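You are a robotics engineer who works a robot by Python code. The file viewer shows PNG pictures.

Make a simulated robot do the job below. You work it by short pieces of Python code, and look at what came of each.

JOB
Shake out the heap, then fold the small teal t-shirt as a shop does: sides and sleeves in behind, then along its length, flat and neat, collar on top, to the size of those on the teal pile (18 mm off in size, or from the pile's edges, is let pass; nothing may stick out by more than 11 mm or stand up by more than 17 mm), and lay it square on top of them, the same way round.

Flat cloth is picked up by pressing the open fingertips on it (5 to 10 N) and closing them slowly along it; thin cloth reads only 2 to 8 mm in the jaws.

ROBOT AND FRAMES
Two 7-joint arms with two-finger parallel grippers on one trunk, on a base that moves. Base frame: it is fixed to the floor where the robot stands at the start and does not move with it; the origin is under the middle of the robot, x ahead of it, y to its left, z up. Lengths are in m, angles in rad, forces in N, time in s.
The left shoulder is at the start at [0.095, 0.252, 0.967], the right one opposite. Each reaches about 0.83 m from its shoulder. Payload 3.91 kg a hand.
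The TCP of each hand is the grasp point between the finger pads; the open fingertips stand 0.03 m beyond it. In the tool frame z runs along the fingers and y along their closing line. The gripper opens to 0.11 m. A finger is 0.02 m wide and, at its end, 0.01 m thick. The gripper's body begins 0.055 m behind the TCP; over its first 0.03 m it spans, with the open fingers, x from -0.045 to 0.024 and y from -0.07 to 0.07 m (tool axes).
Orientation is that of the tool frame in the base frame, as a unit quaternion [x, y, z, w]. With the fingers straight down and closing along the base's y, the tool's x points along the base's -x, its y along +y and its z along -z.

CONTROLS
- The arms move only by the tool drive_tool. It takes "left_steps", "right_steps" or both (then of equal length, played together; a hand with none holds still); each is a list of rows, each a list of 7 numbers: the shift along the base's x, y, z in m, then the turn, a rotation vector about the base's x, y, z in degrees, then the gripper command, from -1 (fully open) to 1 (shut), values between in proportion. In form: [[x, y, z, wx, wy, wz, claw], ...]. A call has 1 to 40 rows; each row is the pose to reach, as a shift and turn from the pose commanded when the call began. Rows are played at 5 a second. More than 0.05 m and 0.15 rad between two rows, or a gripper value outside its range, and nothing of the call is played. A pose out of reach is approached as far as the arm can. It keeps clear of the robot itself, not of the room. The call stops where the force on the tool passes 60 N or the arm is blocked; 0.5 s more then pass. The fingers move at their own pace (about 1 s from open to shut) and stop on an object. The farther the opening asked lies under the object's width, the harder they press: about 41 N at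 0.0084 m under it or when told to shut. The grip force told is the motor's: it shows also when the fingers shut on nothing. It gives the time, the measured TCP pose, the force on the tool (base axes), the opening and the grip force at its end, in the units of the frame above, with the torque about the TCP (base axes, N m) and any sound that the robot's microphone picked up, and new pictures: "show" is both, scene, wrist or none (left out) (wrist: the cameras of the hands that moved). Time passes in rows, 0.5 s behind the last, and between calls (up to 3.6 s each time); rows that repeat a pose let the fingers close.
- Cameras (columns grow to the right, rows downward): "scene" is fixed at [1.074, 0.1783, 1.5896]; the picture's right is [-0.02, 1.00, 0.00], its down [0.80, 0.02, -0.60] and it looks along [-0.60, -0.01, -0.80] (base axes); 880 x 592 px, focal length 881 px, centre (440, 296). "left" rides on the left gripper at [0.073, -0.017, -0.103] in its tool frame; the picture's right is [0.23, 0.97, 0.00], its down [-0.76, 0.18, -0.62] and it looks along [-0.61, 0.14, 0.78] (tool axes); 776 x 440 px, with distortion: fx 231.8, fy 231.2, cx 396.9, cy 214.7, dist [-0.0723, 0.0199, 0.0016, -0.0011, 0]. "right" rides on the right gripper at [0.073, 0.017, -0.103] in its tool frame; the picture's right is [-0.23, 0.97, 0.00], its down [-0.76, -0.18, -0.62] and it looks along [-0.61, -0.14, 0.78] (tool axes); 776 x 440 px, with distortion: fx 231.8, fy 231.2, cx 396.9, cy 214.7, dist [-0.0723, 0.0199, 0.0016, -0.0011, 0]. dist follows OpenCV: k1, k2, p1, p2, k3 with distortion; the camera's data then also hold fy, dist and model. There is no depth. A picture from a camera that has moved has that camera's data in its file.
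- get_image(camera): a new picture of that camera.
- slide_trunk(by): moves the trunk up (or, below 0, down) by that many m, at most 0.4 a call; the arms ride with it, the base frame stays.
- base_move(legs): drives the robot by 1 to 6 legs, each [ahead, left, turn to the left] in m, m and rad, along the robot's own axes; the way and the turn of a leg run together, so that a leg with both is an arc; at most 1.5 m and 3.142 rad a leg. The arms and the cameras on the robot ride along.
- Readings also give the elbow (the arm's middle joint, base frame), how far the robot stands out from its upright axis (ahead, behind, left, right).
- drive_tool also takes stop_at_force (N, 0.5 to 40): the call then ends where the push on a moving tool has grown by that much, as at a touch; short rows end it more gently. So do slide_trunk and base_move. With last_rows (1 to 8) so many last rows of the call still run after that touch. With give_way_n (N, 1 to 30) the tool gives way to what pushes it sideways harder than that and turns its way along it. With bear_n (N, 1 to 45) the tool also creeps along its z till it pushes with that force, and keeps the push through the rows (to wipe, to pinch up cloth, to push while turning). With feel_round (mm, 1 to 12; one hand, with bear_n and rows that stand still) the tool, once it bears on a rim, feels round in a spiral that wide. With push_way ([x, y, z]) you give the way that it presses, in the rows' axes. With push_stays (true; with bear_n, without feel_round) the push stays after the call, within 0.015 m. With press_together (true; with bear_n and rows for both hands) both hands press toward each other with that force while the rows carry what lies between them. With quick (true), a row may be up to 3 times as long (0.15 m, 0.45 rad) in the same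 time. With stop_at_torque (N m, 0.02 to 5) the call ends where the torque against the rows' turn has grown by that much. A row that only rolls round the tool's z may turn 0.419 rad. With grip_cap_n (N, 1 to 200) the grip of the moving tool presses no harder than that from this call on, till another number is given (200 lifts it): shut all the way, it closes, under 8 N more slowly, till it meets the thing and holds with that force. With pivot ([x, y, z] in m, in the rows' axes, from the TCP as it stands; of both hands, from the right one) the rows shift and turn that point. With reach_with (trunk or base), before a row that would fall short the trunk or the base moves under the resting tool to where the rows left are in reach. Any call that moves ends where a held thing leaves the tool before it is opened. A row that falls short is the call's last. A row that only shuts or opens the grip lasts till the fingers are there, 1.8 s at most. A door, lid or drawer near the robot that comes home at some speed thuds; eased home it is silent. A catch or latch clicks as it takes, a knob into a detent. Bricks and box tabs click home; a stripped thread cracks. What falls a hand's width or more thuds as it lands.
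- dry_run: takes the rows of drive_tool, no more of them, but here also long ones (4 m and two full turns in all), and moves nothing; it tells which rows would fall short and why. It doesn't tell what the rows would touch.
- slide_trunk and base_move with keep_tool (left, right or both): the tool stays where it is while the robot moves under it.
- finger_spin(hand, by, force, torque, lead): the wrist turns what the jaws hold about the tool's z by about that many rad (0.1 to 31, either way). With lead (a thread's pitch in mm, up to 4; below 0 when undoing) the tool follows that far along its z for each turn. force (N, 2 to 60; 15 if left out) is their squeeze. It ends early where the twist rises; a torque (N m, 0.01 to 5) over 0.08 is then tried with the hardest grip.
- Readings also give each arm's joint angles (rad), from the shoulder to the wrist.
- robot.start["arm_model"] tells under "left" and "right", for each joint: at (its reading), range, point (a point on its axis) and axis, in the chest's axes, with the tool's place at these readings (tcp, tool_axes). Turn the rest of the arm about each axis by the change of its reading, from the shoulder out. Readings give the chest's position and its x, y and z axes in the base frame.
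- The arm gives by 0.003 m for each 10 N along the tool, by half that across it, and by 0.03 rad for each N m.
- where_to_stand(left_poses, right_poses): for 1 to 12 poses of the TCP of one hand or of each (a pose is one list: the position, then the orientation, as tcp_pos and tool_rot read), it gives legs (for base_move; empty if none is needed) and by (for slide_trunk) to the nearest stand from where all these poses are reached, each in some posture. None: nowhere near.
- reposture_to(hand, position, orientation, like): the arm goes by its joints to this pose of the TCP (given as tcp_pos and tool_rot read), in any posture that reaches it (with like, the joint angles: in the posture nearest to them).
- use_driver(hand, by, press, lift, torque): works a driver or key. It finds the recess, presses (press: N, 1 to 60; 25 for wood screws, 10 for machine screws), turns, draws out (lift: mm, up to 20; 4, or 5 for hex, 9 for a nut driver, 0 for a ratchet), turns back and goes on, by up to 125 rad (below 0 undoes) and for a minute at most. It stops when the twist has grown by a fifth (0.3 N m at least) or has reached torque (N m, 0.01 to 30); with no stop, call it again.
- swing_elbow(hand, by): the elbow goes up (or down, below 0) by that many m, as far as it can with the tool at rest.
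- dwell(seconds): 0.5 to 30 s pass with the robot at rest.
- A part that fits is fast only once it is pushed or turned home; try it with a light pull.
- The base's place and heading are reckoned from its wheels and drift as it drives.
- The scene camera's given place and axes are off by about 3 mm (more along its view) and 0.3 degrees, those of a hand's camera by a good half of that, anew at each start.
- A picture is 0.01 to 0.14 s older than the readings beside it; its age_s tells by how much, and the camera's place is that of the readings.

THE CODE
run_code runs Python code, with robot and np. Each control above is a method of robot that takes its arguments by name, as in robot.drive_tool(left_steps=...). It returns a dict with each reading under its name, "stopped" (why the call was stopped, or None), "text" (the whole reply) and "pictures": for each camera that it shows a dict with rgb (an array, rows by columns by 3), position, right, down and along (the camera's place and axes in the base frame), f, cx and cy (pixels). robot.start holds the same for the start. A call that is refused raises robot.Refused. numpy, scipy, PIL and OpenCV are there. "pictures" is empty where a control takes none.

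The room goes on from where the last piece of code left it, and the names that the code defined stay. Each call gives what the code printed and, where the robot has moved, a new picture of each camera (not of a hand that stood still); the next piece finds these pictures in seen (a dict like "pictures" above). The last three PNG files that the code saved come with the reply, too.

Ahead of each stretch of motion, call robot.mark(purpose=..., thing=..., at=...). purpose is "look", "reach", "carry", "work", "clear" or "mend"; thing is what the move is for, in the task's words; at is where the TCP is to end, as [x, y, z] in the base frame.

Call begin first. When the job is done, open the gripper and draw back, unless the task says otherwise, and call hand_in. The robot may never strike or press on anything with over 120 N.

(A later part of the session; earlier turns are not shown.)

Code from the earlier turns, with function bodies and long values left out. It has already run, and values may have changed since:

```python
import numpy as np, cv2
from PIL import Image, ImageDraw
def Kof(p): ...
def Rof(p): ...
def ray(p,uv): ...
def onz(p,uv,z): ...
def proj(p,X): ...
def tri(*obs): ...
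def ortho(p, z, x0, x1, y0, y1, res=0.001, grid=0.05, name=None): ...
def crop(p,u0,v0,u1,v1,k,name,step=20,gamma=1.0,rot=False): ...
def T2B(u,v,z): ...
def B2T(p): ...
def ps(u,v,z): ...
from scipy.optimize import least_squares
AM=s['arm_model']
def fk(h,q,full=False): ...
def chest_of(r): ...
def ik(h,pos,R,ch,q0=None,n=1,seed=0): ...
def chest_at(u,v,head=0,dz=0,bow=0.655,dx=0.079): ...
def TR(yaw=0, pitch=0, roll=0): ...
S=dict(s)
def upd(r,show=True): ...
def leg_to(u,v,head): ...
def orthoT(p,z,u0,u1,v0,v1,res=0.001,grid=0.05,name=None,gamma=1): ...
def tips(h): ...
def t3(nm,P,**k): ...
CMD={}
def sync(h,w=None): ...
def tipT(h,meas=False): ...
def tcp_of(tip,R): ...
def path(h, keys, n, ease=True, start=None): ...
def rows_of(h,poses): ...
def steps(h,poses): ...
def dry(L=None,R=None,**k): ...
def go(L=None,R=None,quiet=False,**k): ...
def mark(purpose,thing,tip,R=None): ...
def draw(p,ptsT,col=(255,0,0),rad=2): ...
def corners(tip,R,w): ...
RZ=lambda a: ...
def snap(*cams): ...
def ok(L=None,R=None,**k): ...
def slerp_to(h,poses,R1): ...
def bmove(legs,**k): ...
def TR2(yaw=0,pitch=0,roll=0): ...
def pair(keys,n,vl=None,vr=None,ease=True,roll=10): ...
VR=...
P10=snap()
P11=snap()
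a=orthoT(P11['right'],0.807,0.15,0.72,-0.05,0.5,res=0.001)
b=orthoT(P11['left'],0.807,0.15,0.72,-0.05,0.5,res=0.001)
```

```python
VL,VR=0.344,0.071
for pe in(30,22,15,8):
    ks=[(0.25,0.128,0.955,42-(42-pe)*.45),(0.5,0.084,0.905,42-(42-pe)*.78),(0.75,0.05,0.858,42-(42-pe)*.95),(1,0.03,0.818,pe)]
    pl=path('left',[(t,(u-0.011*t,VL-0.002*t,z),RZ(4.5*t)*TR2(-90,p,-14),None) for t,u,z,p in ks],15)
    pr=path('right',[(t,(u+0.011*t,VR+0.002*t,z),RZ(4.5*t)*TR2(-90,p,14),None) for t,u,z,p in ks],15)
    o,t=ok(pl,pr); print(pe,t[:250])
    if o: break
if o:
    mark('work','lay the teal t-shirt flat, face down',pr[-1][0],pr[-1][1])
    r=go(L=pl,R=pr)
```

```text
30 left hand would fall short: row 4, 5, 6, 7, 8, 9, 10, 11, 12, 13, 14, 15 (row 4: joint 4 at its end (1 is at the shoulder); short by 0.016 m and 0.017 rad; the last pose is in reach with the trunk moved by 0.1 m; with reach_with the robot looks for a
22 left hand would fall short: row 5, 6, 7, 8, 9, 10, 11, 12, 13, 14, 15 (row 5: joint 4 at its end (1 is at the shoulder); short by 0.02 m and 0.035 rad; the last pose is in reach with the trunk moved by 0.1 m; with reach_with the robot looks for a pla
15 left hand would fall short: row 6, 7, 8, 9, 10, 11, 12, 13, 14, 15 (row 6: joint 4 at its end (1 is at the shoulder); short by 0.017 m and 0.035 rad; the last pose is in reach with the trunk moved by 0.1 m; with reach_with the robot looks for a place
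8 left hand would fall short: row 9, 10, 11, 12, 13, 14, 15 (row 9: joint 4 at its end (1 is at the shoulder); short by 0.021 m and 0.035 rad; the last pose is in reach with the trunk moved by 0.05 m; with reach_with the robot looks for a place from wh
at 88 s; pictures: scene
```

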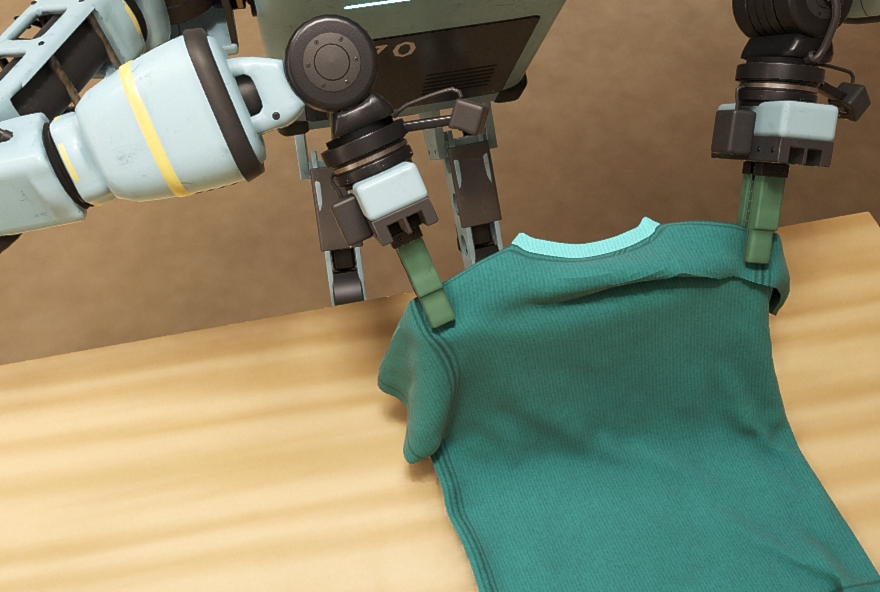

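```python
mark('work','lay the teal t-shirt flat, face down',tipT('right'),CMD['right'][1])
r=upd(robot.slide_trunk(by=0.12,keep_tool='both')); print(B2T(S['chest position']),S['chest axes'],S['trunk travel left (down, up)'])
sync('left');sync('right');print(tipT('left'),tipT('right'))
for pe in(30,22,15,8):
    ks=[(0.25,0.128,0.955,42-(42-pe)*.45),(0.5,0.084,0.905,42-(42-pe)*.78),(0.75,0.05,0.858,42-(42-pe)*.95),(1,0.03,0.818,pe)]
    pl=path('left',[(t,(u-0.011*t,VL-0.002*t,z),RZ(4.5*t)*TR2(-90,p,-14),None) for t,u,z,p in ks],15)
    pr=path('right',[(t,(u+0.011*t,VR+0.002*t,z),RZ(4.5*t)*TR2(-90,p,14),None) for t,u,z,p in ks],15)
    o,t=ok(pl,pr); print(pe,t[:250])
    if o: break
if o:
    mark('work','lay the teal t-shirt flat, face down',pr[-1][0],pr[-1][1])
    r=go(L=pl,R=pr)
```

```text
t 90.5 stopped None
  left T [0.1656 0.3509 1.0207] F [0.3, -0.9, 0.1] w 0.0034 gf 28.7 q [-0.965, 2.135, 0.963, 2.262, 0.703, -0.82, -0.009] elb [-0.08  0.66  1.27]
  right T [0.1653 0.0635 1.0207] F [0.4, 0.3, -0.4] w 0.0027 gf 28.4 q [1.703, 0.63, -1.627, 2.169, -2.491, 1.272, 0.021] elb [ 0.   -0.29  1.18]
[-0.2973  0.1358  1.2274] [[0.9334, 0.2292, -0.2761], [-0.2385, 0.9711, 0.0], [0.2681, 0.0659, 0.9611]] [-0.476, 0.039]
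[0.185  0.3435 0.999 ] [0.1849 0.0708 0.9991]
30 every row is in reach
left tip [0.0194 0.342  0.8189] err 0.0010 0.003 F [0.9, -0.8, 0.3] w 0.0034 gf 28.1 q [-1.15  2.5   0.37  2.41 -0.04 -1.03  0.94] elb [-0.    0.58  1.23]
right tip [0.0403 0.073  0.8189] err 0.0011 0.003 F [0.7, 0.0, 0.1] w 0.0027 gf 27.3 q [ 1.35  0.63 -1.87  2.25 -2.84  1.23  0.18] elb [-0.03 -0.29  1.07]
stopped: None ['time: 94.2', "left joints allow a turn about the tool's z of: [4.014, -1.92]", "right joints allow a turn about the tool's z of: [3.142, -3.84]"]
at 94 s; pictures: scene, right, left
```

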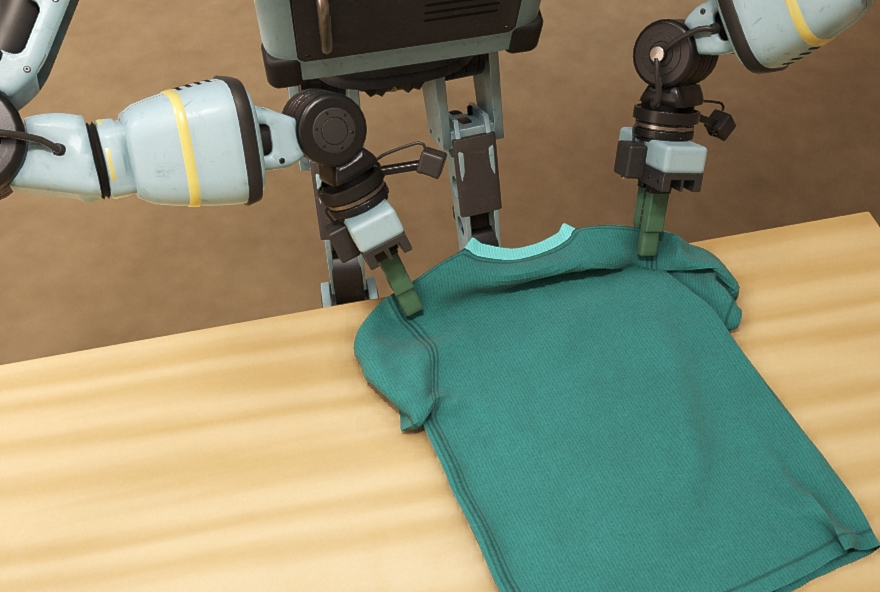

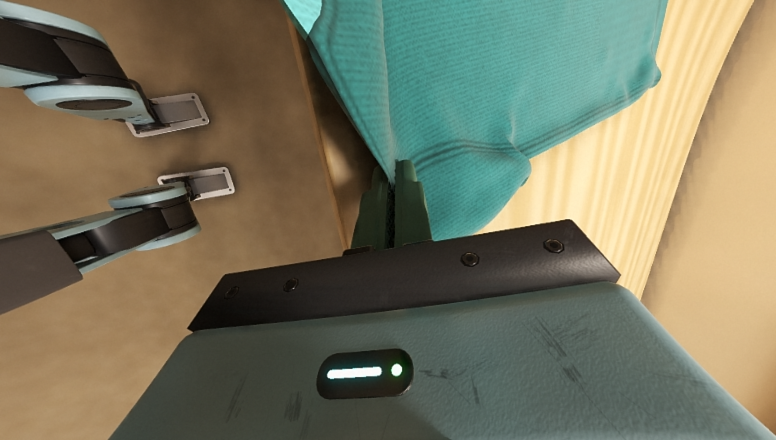

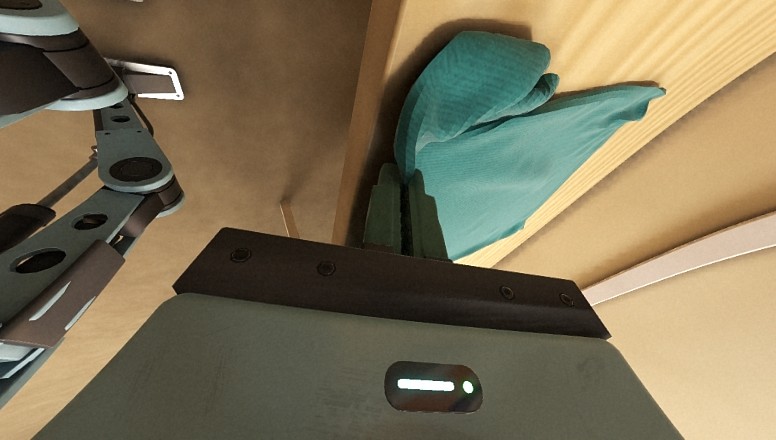

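```python
P12=snap()
ZT=0.805
orthoT(P12['scene'],0.809,-0.08,0.46,-0.08,0.52,res=0.0006,name='a.png',gamma=0.85)
crop(P12['scene'],335,260,475,450,5,'b.png',gamma=0.75)
crop(P12['scene'],620,200,770,360,5,'c.png',gamma=0.75)
```

```text
at 94 s; pictures: a.png, b.png, c.png
```

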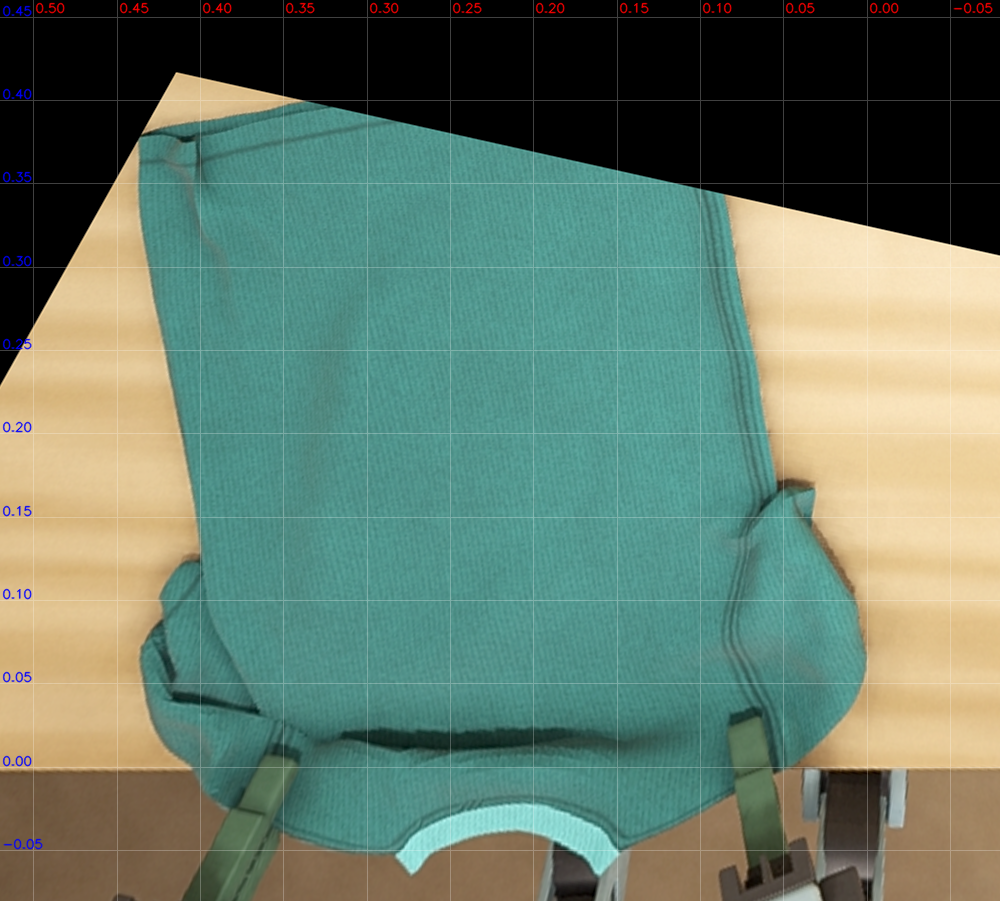

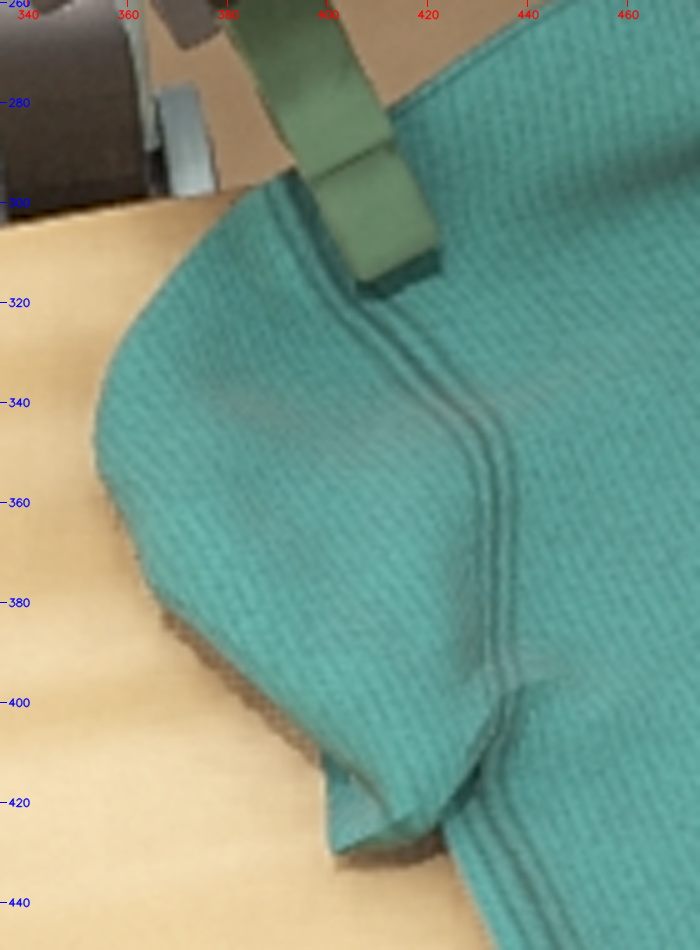

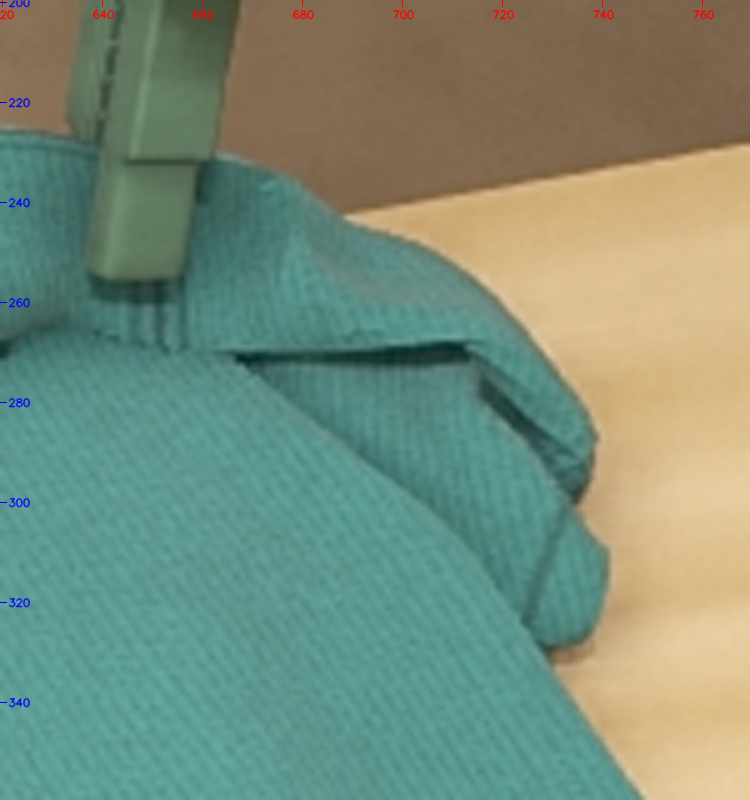

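```python
def out(h,d):
    R=CMD[h][1]; return B2T(T2B(*tipT(h))-R.apply([0,0,d]))
l0,r0=tipT('left'),tipT('right')
pl=path('left',[(0.25,l0+[0,0,0.003],None,0.022),(0.55,l0+[-0.012,0.008,0.045],TR2(-90,20,-14),0.03),(1,(0.06,0.42,0.96),TR2(-60,0,-10),0.045)],14)
pr=path('right',[(0.25,r0+[0,0,0.003],None,0.022),(0.55,r0+[-0.012,-0.008,0.045],TR2(-90,20,14),0.03),(1,(0.11,0.0,0.96),TR2(-60,0,10),0.045)],14)
o,t=ok(pl,pr); print(t[:300])
if o:
    mark('clear','the teal t-shirt',pr[-1][0],pr[-1][1])
    r=go(L=pl,R=pr)
```

```text
every row is in reach
left tip [0.0608 0.4206 0.9604] err 0.0009 0.005 F [0.0, -0.4, 0.5] w 0.0437 gf 0.1 q [-0.46  2.28  0.35  2.18  1.9  -0.74 -0.22] elb [-0.11  0.63  1.37]
right tip [ 0.1102 -0.0006  0.96  ] err 0.0007 0.002 F [-0.3, -0.4, 0.4] w 0.0448 gf 0.1 q [ 1.81  0.74 -1.66  1.99 -1.59  1.31 -0.86] elb [-0.01 -0.32  1.21]
stopped: None ['time: 99.4', "left joints allow a turn about the tool's z of: [2.793, -3.491]", "right joints allow a turn about the tool's z of: [3.84, -2.094]"]
at 99 s; pictures: scene, right, left
```

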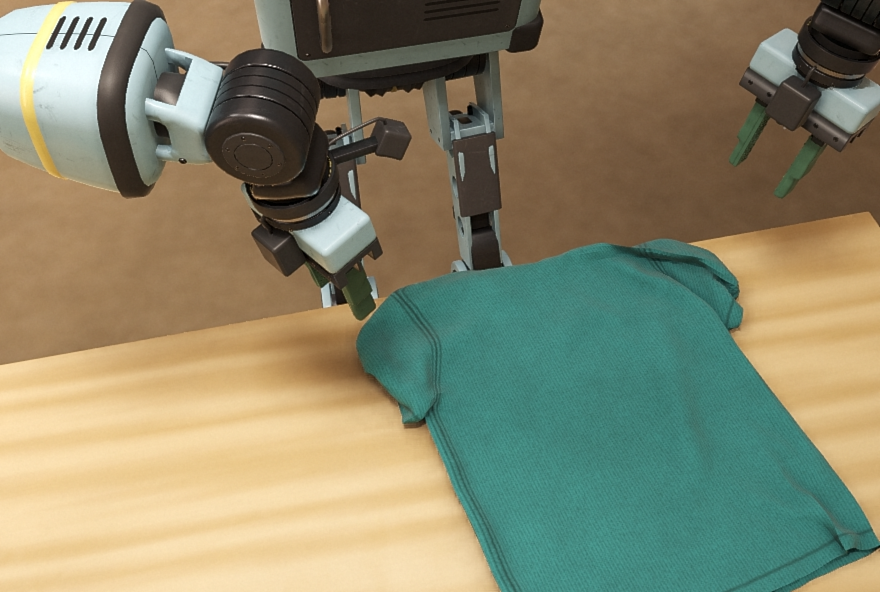

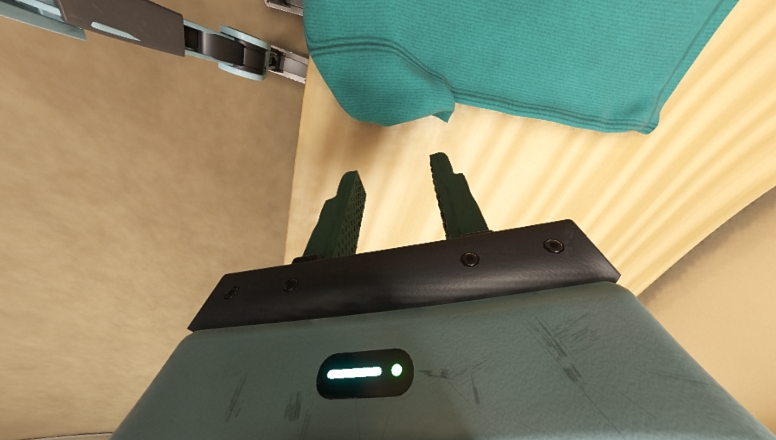

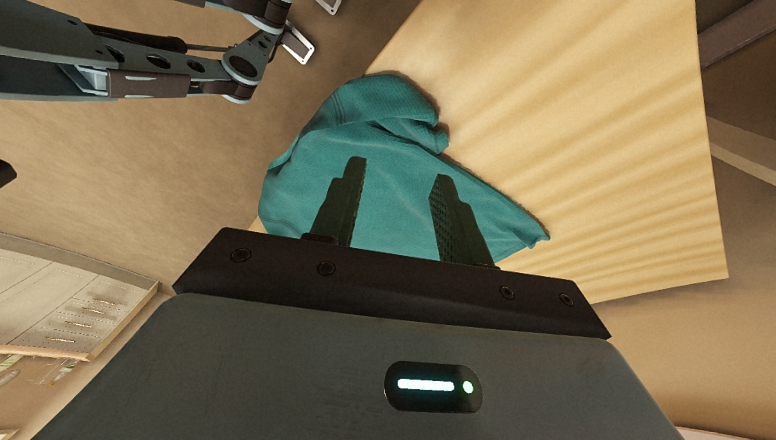

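```python
P13=snap()
crop(P13['left'],290,55,470,185,5,'a.png',gamma=0.7)
crop(P13['right'],300,10,480,140,5,'b.png',gamma=0.8)
a=orthoT(P13['right'],0.809,-0.05,0.5,-0.05,0.5,res=0.001)
b=orthoT(P13['scene'],0.809,-0.05,0.5,-0.05,0.5,res=0.001)
Image.fromarray(np.hstack([b,a])).save('c.png')
```

```text
at 99 s; pictures: a.png, b.png, c.png
```

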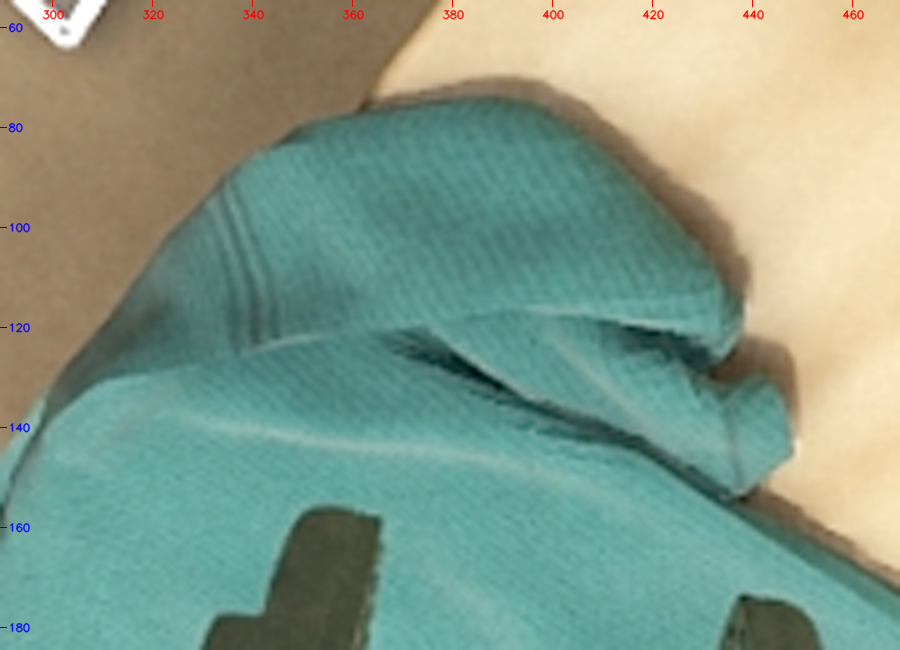

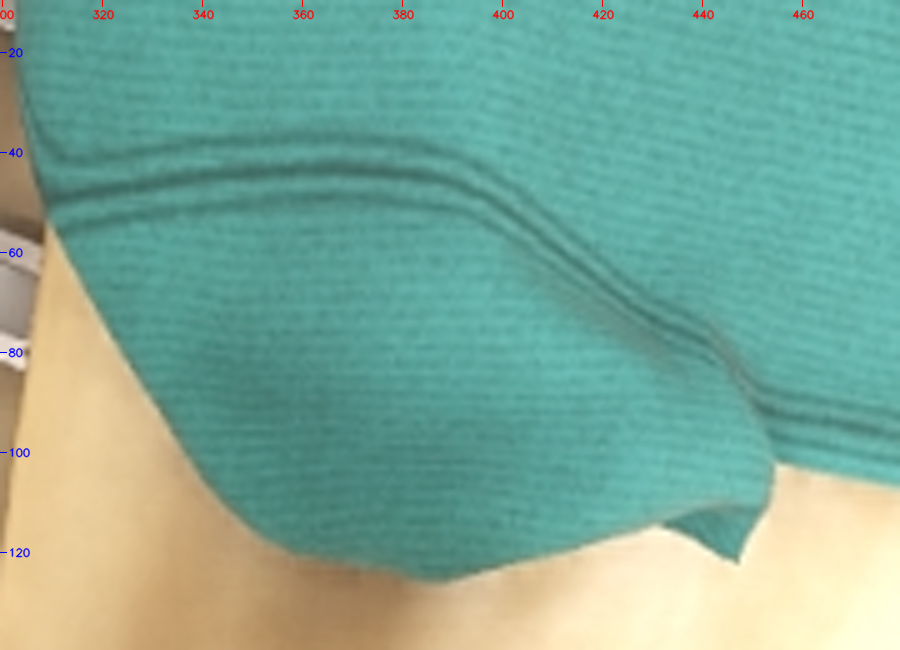

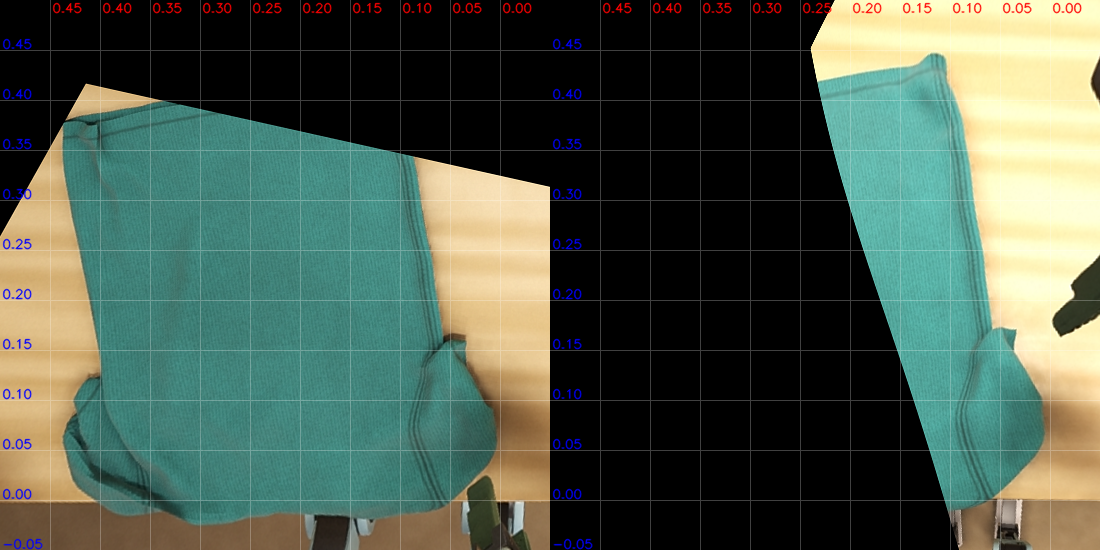

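```python
mark('reach','the hem corners of the teal t-shirt',(0.285,0.11,0.96),CMD['right'][1])
r=bmove([leg_to(-0.14,0.245,0)])
def iks(h,tip,R,ch=None,n=40,seed=0,cond=lambda q:True):
    ch=ch or chest_of(S); cp,cR=ch; pt=cR.T@(tcp_of(tip,R)-cp); At=cR.T@R.as_matrix()
    rg=np.array(AM[h]['range']); rs=np.random.RandomState(seed); out=[]; mid=rg.mean(1); half=(rg[:,1]-rg[:,0])/2
    for k in range(n):
        def f(q):
            P,A=fk(h,q); return np.r_[P-pt,0.2*cv2.Rodrigues(A@At.T)[0].ravel(),0.002*((q-mid)/half)**3]
        o=least_squares(f,rs.uniform(rg[:,0]+.05,rg[:,1]-.05),bounds=(rg[:,0]+.03,rg[:,1]-.03),max_nfev=80)
        if np.linalg.norm(o.fun[:6])<1e-3 and cond(o.x) and all(np.abs(o.x-a).max()>0.25 for a in out): out.append(o.x)
    return out
for q in iks('left',(0.36,0.44,0.97),TR2(10,15,0)):
    print(q.round(2),B2T(chest_of(S)[0]+chest_of(S)[1]@fk('left',q,True)[2][3]).round(2))
print(S['left_joint angles'])
```

```text
left [0.2362 0.5294 0.9608] [0.1, -0.4, 0.4] 0.0437
right [0.2861 0.1087 0.9603] [-0.2, -0.6, 0.0] 0.0448
base [-0.1348  0.2468  0.    ] -0.13264790147905517 stopped None
[ 1.86  0.78 -1.7   1.94 -1.86  1.35 -1.76] [0.16 0.71 1.22]
[ 1.79  0.78 -1.62  1.94  1.26 -1.4   1.37] [0.15 0.71 1.21]
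[-0.9   2.48  0.94  1.94 -1.68  1.02 -1.69] [0.16 0.68 1.31]
[-0.91  2.48  0.96  1.94  1.46 -1.04  1.45] [0.16 0.68 1.31]
[-0.459, 2.276, 0.349, 2.187, 1.897, -0.745, -0.215]
at 102 s; pictures: scene, right, left
```

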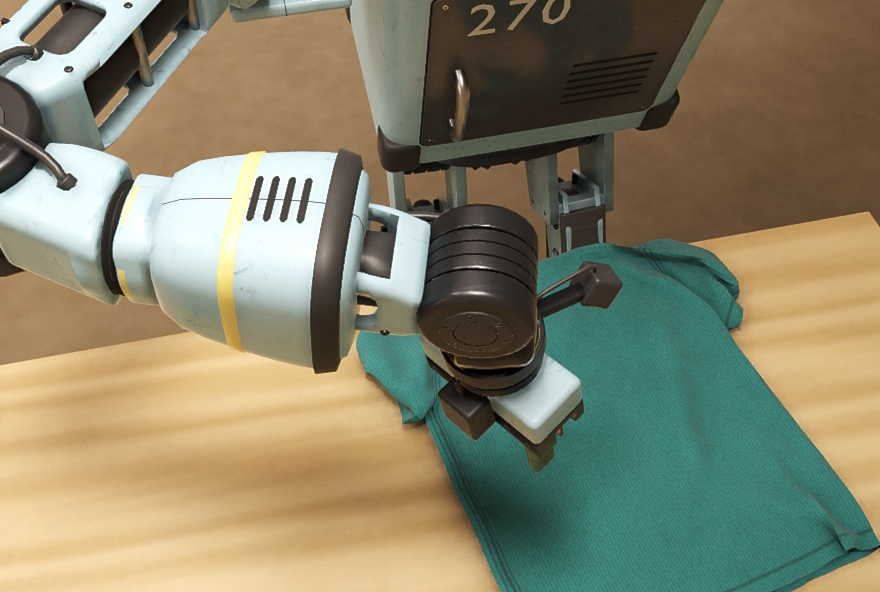

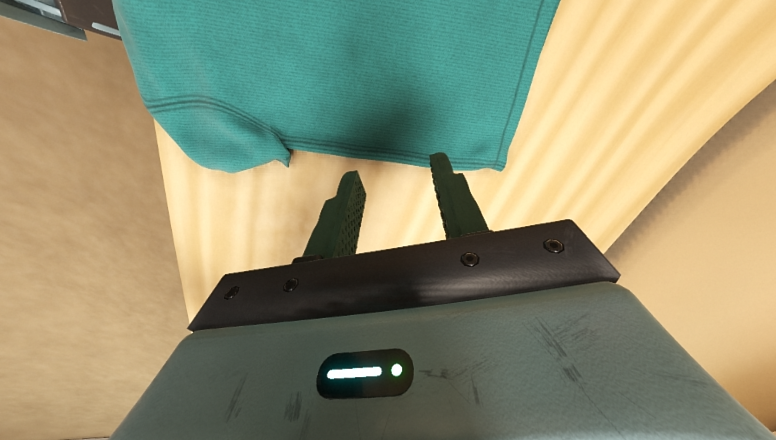

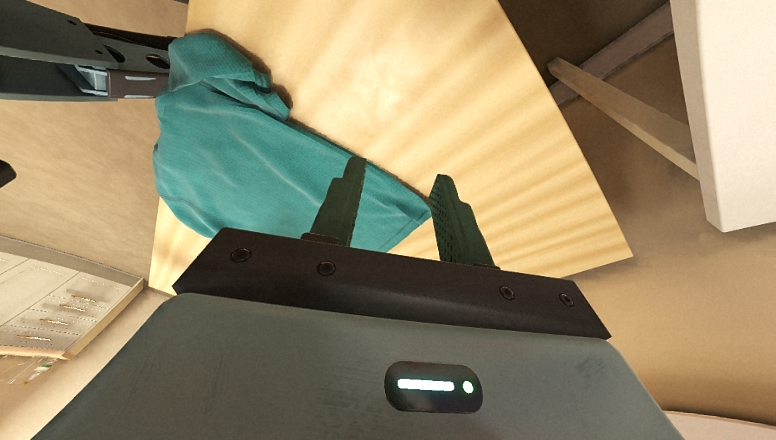

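```python
q0=np.array(S['left_joint angles']); q1=np.array([1.79,0.78,-1.62,1.94,1.26,-1.4,1.37]); cp,cR=chest_of(S)
for t in np.linspace(0,1,7):
    P,A,pts=fk('left',q0+(q1-q0)*t,True); print(round(t,2),B2T(cp+cR@P).round(2),B2T(cp+cR@pts[3]).round(2),(cR@A)[:,2].round(2))
Rq=TR2(10,15,0); tp=(0.36,0.44,0.97)
mark('reach','the hem corner of the teal t-shirt',tp,Rq)
try:
    r=upd(robot.reposture_to(hand='left',position=[float(x) for x in tcp_of(tp,Rq)],orientation=[float(x) for x in Rq.as_quat()],like=[float(x) for x in q1]))
    sync('left')
except robot.Refused as e: print('refused',e)
```

```text
0.0 [0.24 0.53 0.99] [0.07 0.74 1.37] [ 0.04 -0.17 -0.99]
0.17 [0.24 0.64 1.01] [-0.02  0.79  1.35] [ 0.16 -0.09 -0.98]
0.33 [0.23 0.68 0.99] [-0.07  0.82  1.28] [ 0.22 -0.13 -0.97]
0.5 [0.24 0.65 0.96] [-0.07  0.83  1.2 ] [ 0.24 -0.22 -0.94]
0.67 [0.28 0.58 0.94] [-0.01  0.81  1.15] [ 0.22 -0.28 -0.94]
0.83 [0.31 0.49 0.96] [0.08 0.77 1.15] [ 0.19 -0.2  -0.96]
1.0 [0.35 0.44 1.  ] [0.15 0.71 1.21] [ 0.25  0.06 -0.97]
t 107.6 stopped None
  left T [0.352  0.4399 0.9982] F [0.0, -0.4, 0.3] w 0.0437 gf 0.0 q [1.747, 0.782, -1.562, 1.943, 1.241, -1.435, 1.36] elb [0.15 0.71 1.2 ]
  right T [0.2868 0.1038 0.9896] F [-0.2, -0.3, 0.0] w 0.0448 gf 0.1 q [1.813, 0.744, -1.667, 1.991, -1.587, 1.307, -0.853] elb [ 0.16 -0.21  1.21]
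at 108 s; pictures: scene, left
```

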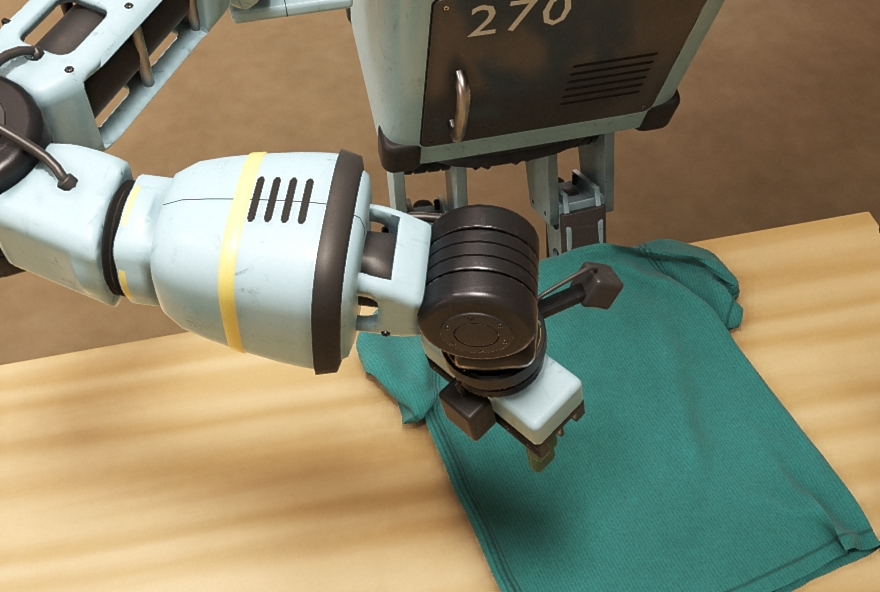

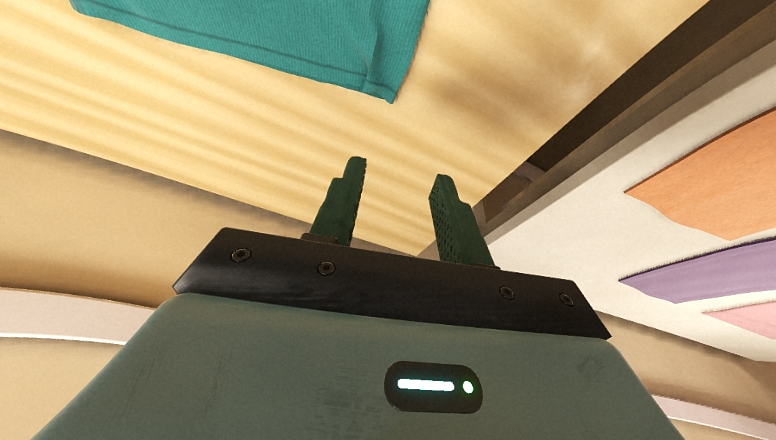

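```python
P14=snap()
a=orthoT(P14['left'],0.808,0.25,0.5,0.05,0.5,res=0.0005)
b=orthoT(P14['right'],0.808,0.25,0.5,0.05,0.5,res=0.0005)
Image.fromarray(np.vstack([a,b])).save('a.png')
t3('Lcorner',P14,scene=(879,546),left=(392,103))
print(B2T(onz(P14['scene'],(879,546),0.808)),B2T(onz(P14['left'],(392,103),0.808)))
t3('R cuff',P14,scene=(403,426),right=(289,166))
print(B2T(onz(P14['scene'],(403,426),0.812)),B2T(onz(P14['right'],(289,166),0.812)))
```

```text
Lcorner [0.3846 0.4272 0.8265] [0.002, 0.002]
[0.3787 0.4361 0.808 ] [0.3952 0.4302 0.808 ]
R cuff [0.1672 0.0353 0.811 ] [0.0033, 0.0033]
[0.1643 0.034  0.812 ] [0.1707 0.0375 0.812 ]
at 108 s; pictures: a.png
```

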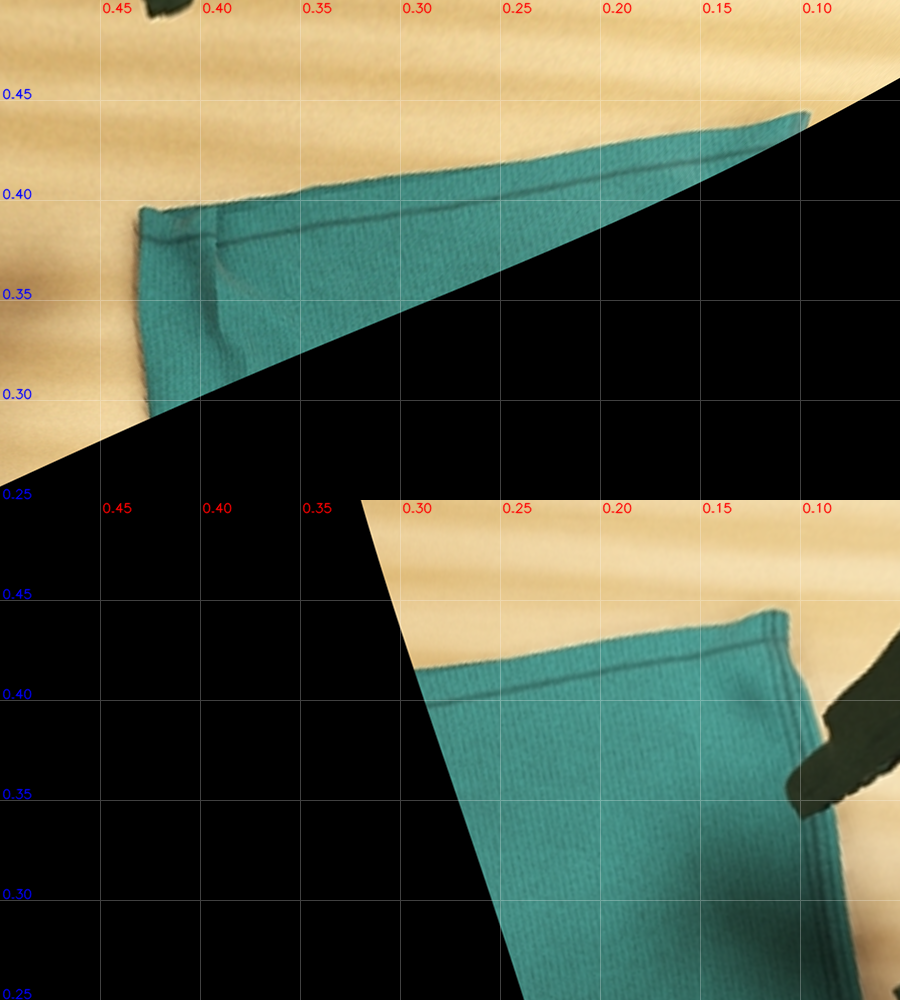

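```python
RV=TR2(9,0,0)
gl=np.array([0.367,0.427,0.815]); gr=np.array([0.418,0.105,0.815])
pl=path('left',[(0.7,gl+[0,0,0.05],RV,0.036),(1,gl,RV,0.036)],14)
pr=path('right',[(0.7,gr+[-0.005,0,0.05],RV,0.036),(1,gr,RV,0.036)],14)
o,t=ok(pl,pr); print(t[:300],steps('right',pr))
if o:
    mark('reach','the hem corners of the teal t-shirt',gr,RV)
    r=go(L=pl,R=pr)
```

```text
every row is in reach (np.float64(0.021606618086777288), 0.16160903089931572)
Traceback (most recent call last):
  File "code52", line 9, in <module>
    r=go(L=pl,R=pr)
  File "code9", line 37, in go
    r=upd(robot.drive_tool(**a,**k),show=False)
          ~~~~~~~~~~~~~~~~^^^^^^^^^
Refused: row 6 steps farther than a row can; nothing moved
at 108 s; pictures: scene
```

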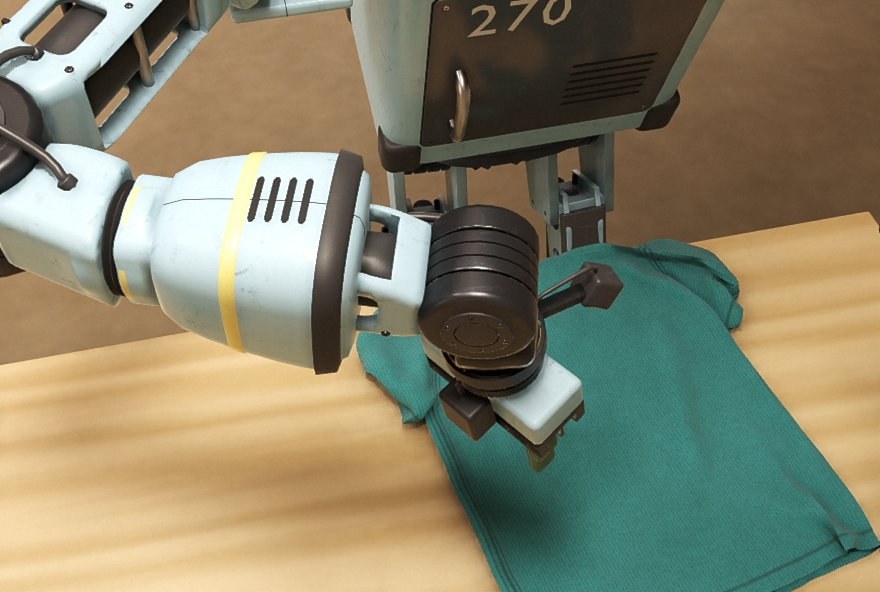

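```python
pl=path('left',[(0.7,gl+[0,0,0.05],RV,0.036),(1,gl,RV,0.036)],16)
pr=path('right',[(0.7,gr+[-0.005,0,0.05],RV,0.036),(1,gr,RV,0.036)],16)
print(steps('right',pr))
r=go(L=pl,R=pr)
```

```text
(np.float64(0.018836466475884158), 0.14159098602972314)
left tip [0.3675 0.4275 0.8155] err 0.0007 0.009 F [0.0, -0.4, 0.5] w 0.0376 gf 0.1 q [ 1.51  0.58 -1.64  1.5   1.29 -1.31  1.12] elb [0.18 0.65 1.12]
right tip [0.4187 0.1052 0.8157] err 0.0010 0.002 F [0.1, -0.3, 0.5] w 0.0357 gf 0.0 q [ 1.61  0.36 -1.77  1.19 -1.68  1.23 -2.43] elb [ 0.21 -0.1   1.14]
stopped: None ['time: 111.8', "left joints allow a turn about the tool's z of: [4.014, -1.92]", "right joints allow a turn about the tool's z of: [5.411, -0.524]"]
at 112 s; pictures: scene, right, left
```

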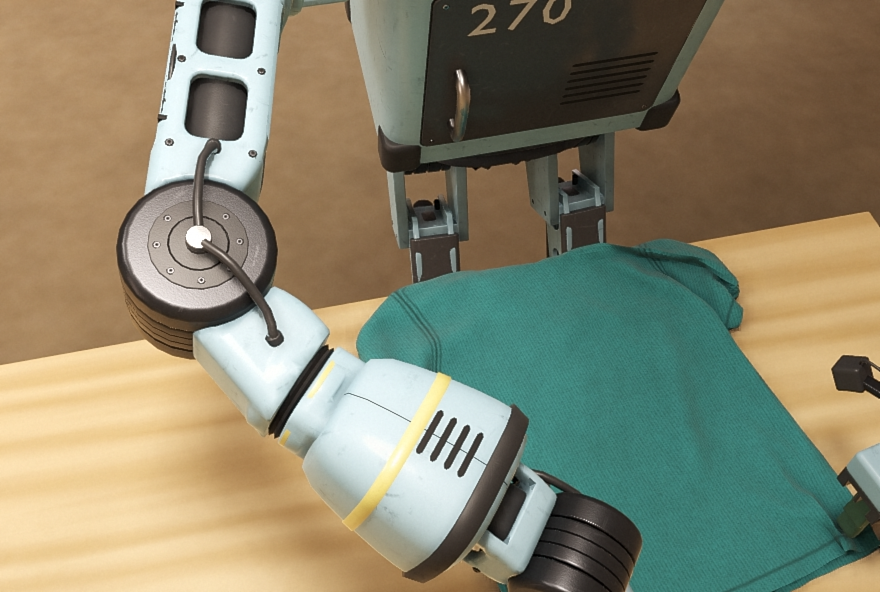

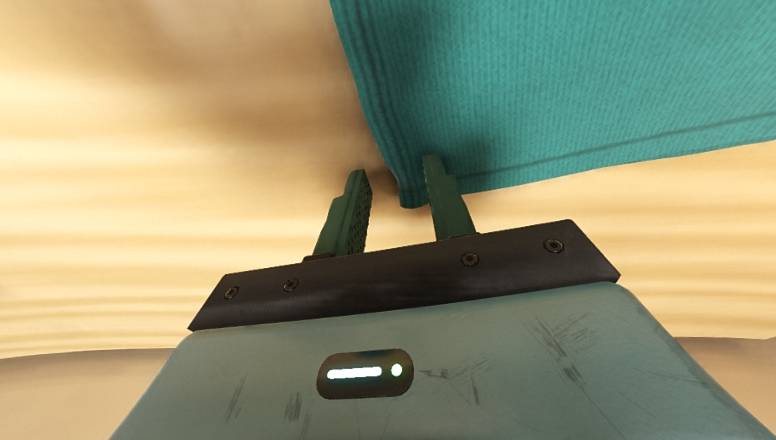

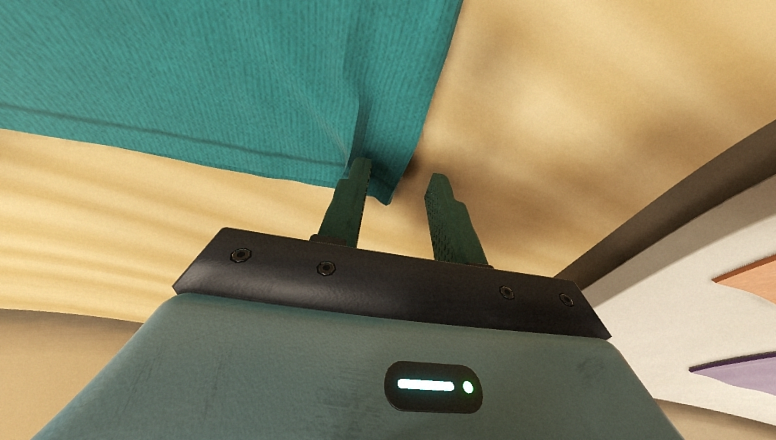

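```python
def pinch_rows(h,shift,w0=None,nstill=5,nclose=8):
    p=tipT(h);R=CMD[h][1];w0=CMD[h][2] if w0 is None else w0
    rows=[(p,R,w0)]*nstill
    for i in range(1,nclose+1):
        f=i/nclose; rows.append((p+np.r_[np.array(shift)*f,0],R,w0*(1-f)))
    return rows+[rows[-1]]
ax=np.array([np.cos(np.radians(9)),np.sin(np.radians(9))]); lat=np.array([-ax[1],ax[0]])
mark('work','pinch the hem corners of the teal t-shirt',gr,RV)
r=go(L=pinch_rows('left',-0.008*lat),R=pinch_rows('right',0.008*lat),bear_n=6,show='wrist')
a=crop(r['pictures']['left'],320,110,480,250,4,'x.png',gamma=0.7);b=crop(r['pictures']['right'],320,110,480,250,4,'x.png',gamma=0.7)
Image.fromarray(np.hstack([a,b])).save('x.png')
```

```text
left tip [0.3685 0.4191 0.8015] err 0.0135 0.011 F [-0.1, 1.0, 6.4] w 0.0023 gf 41.1 q [ 1.48  0.55 -1.63  1.46  1.27 -1.28  1.12] elb [0.18 0.64 1.11]
right tip [0.417  0.1121 0.8061] err 0.0089 0.007 F [0.5, -1.2, 6.5] w 0.0023 gf 40.9 q [ 1.59  0.34 -1.77  1.17 -1.7   1.22 -2.42] elb [ 0.21 -0.09  1.13]
stopped: None ['time: 115.6', "left joints allow a turn about the tool's z of: [4.014, -1.92]", "right joints allow a turn about the tool's z of: [5.411, -0.524]"]
at 116 s; pictures: scene, right, left, x.png
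```

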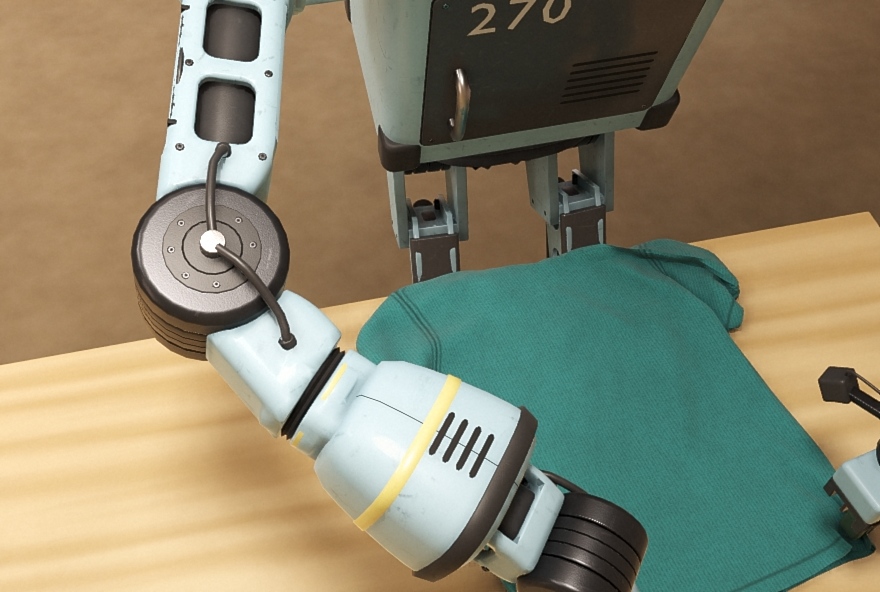

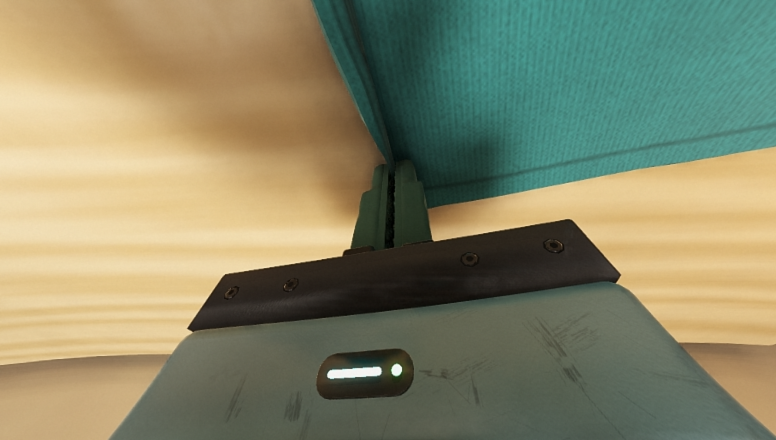

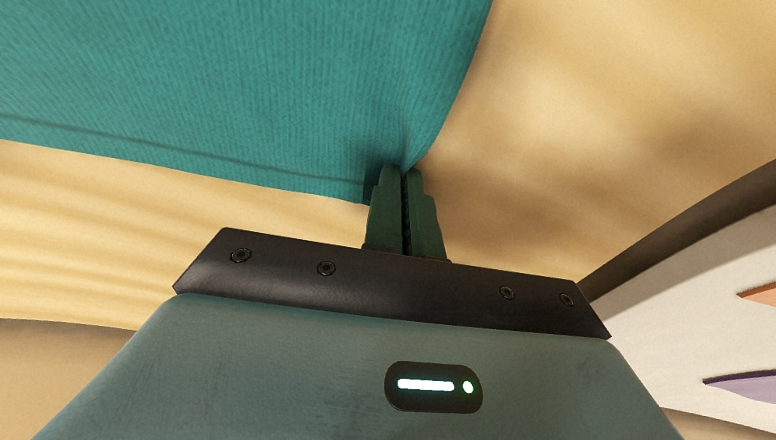

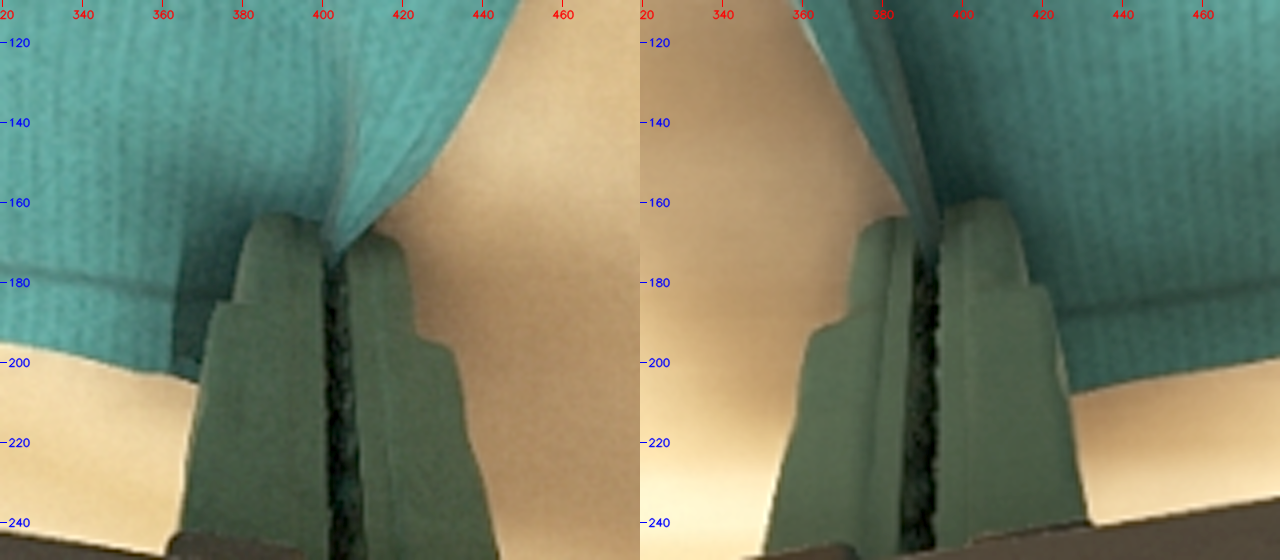

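```python
l0,r0=tipT('left'),tipT('right')
D=0.068
pl=path('left',[(0.3,l0+np.r_[0.008*ax,0.018],None,None),(1,l0+np.r_[D*ax+0.002*lat,0.02],RZ(9)*TR2(0,8,0),None)],10)
pr=path('right',[(0.3,r0+np.r_[0.008*ax,0.016],None,None),(1,r0+np.r_[D*ax-0.002*lat,0.017],RZ(9)*TR2(0,14,0),None)],10)
o,t=ok(pl,pr); print(t[:300])
if o:
    mark('work','draw the teal t-shirt flat onto the table',pr[-1][0],pr[-1][1])
    r=go(L=pl,R=pr)
```

```text
every row is in reach
left tip [0.4354 0.4316 0.8191] err 0.0024 0.005 F [-0.2, -0.5, 0.3] w 0.0023 gf 41.4 q [ 1.52  0.49 -1.6   1.31  1.2  -1.25  1.04] elb [0.19 0.63 1.12]
right tip [0.4836 0.1228 0.821 ] err 0.0031 0.007 F [-0.3, -0.4, 0.0] w 0.0023 gf 41.2 q [ 1.61  0.3  -1.76  1.09 -1.83  1.05 -2.4 ] elb [ 0.21 -0.08  1.14]
stopped: None ['time: 118.1', "left joints allow a turn about the tool's z of: [4.014, -2.094]", "right joints allow a turn about the tool's z of: [5.585, -0.524]"]
at 118 s; pictures: scene, right, left
```

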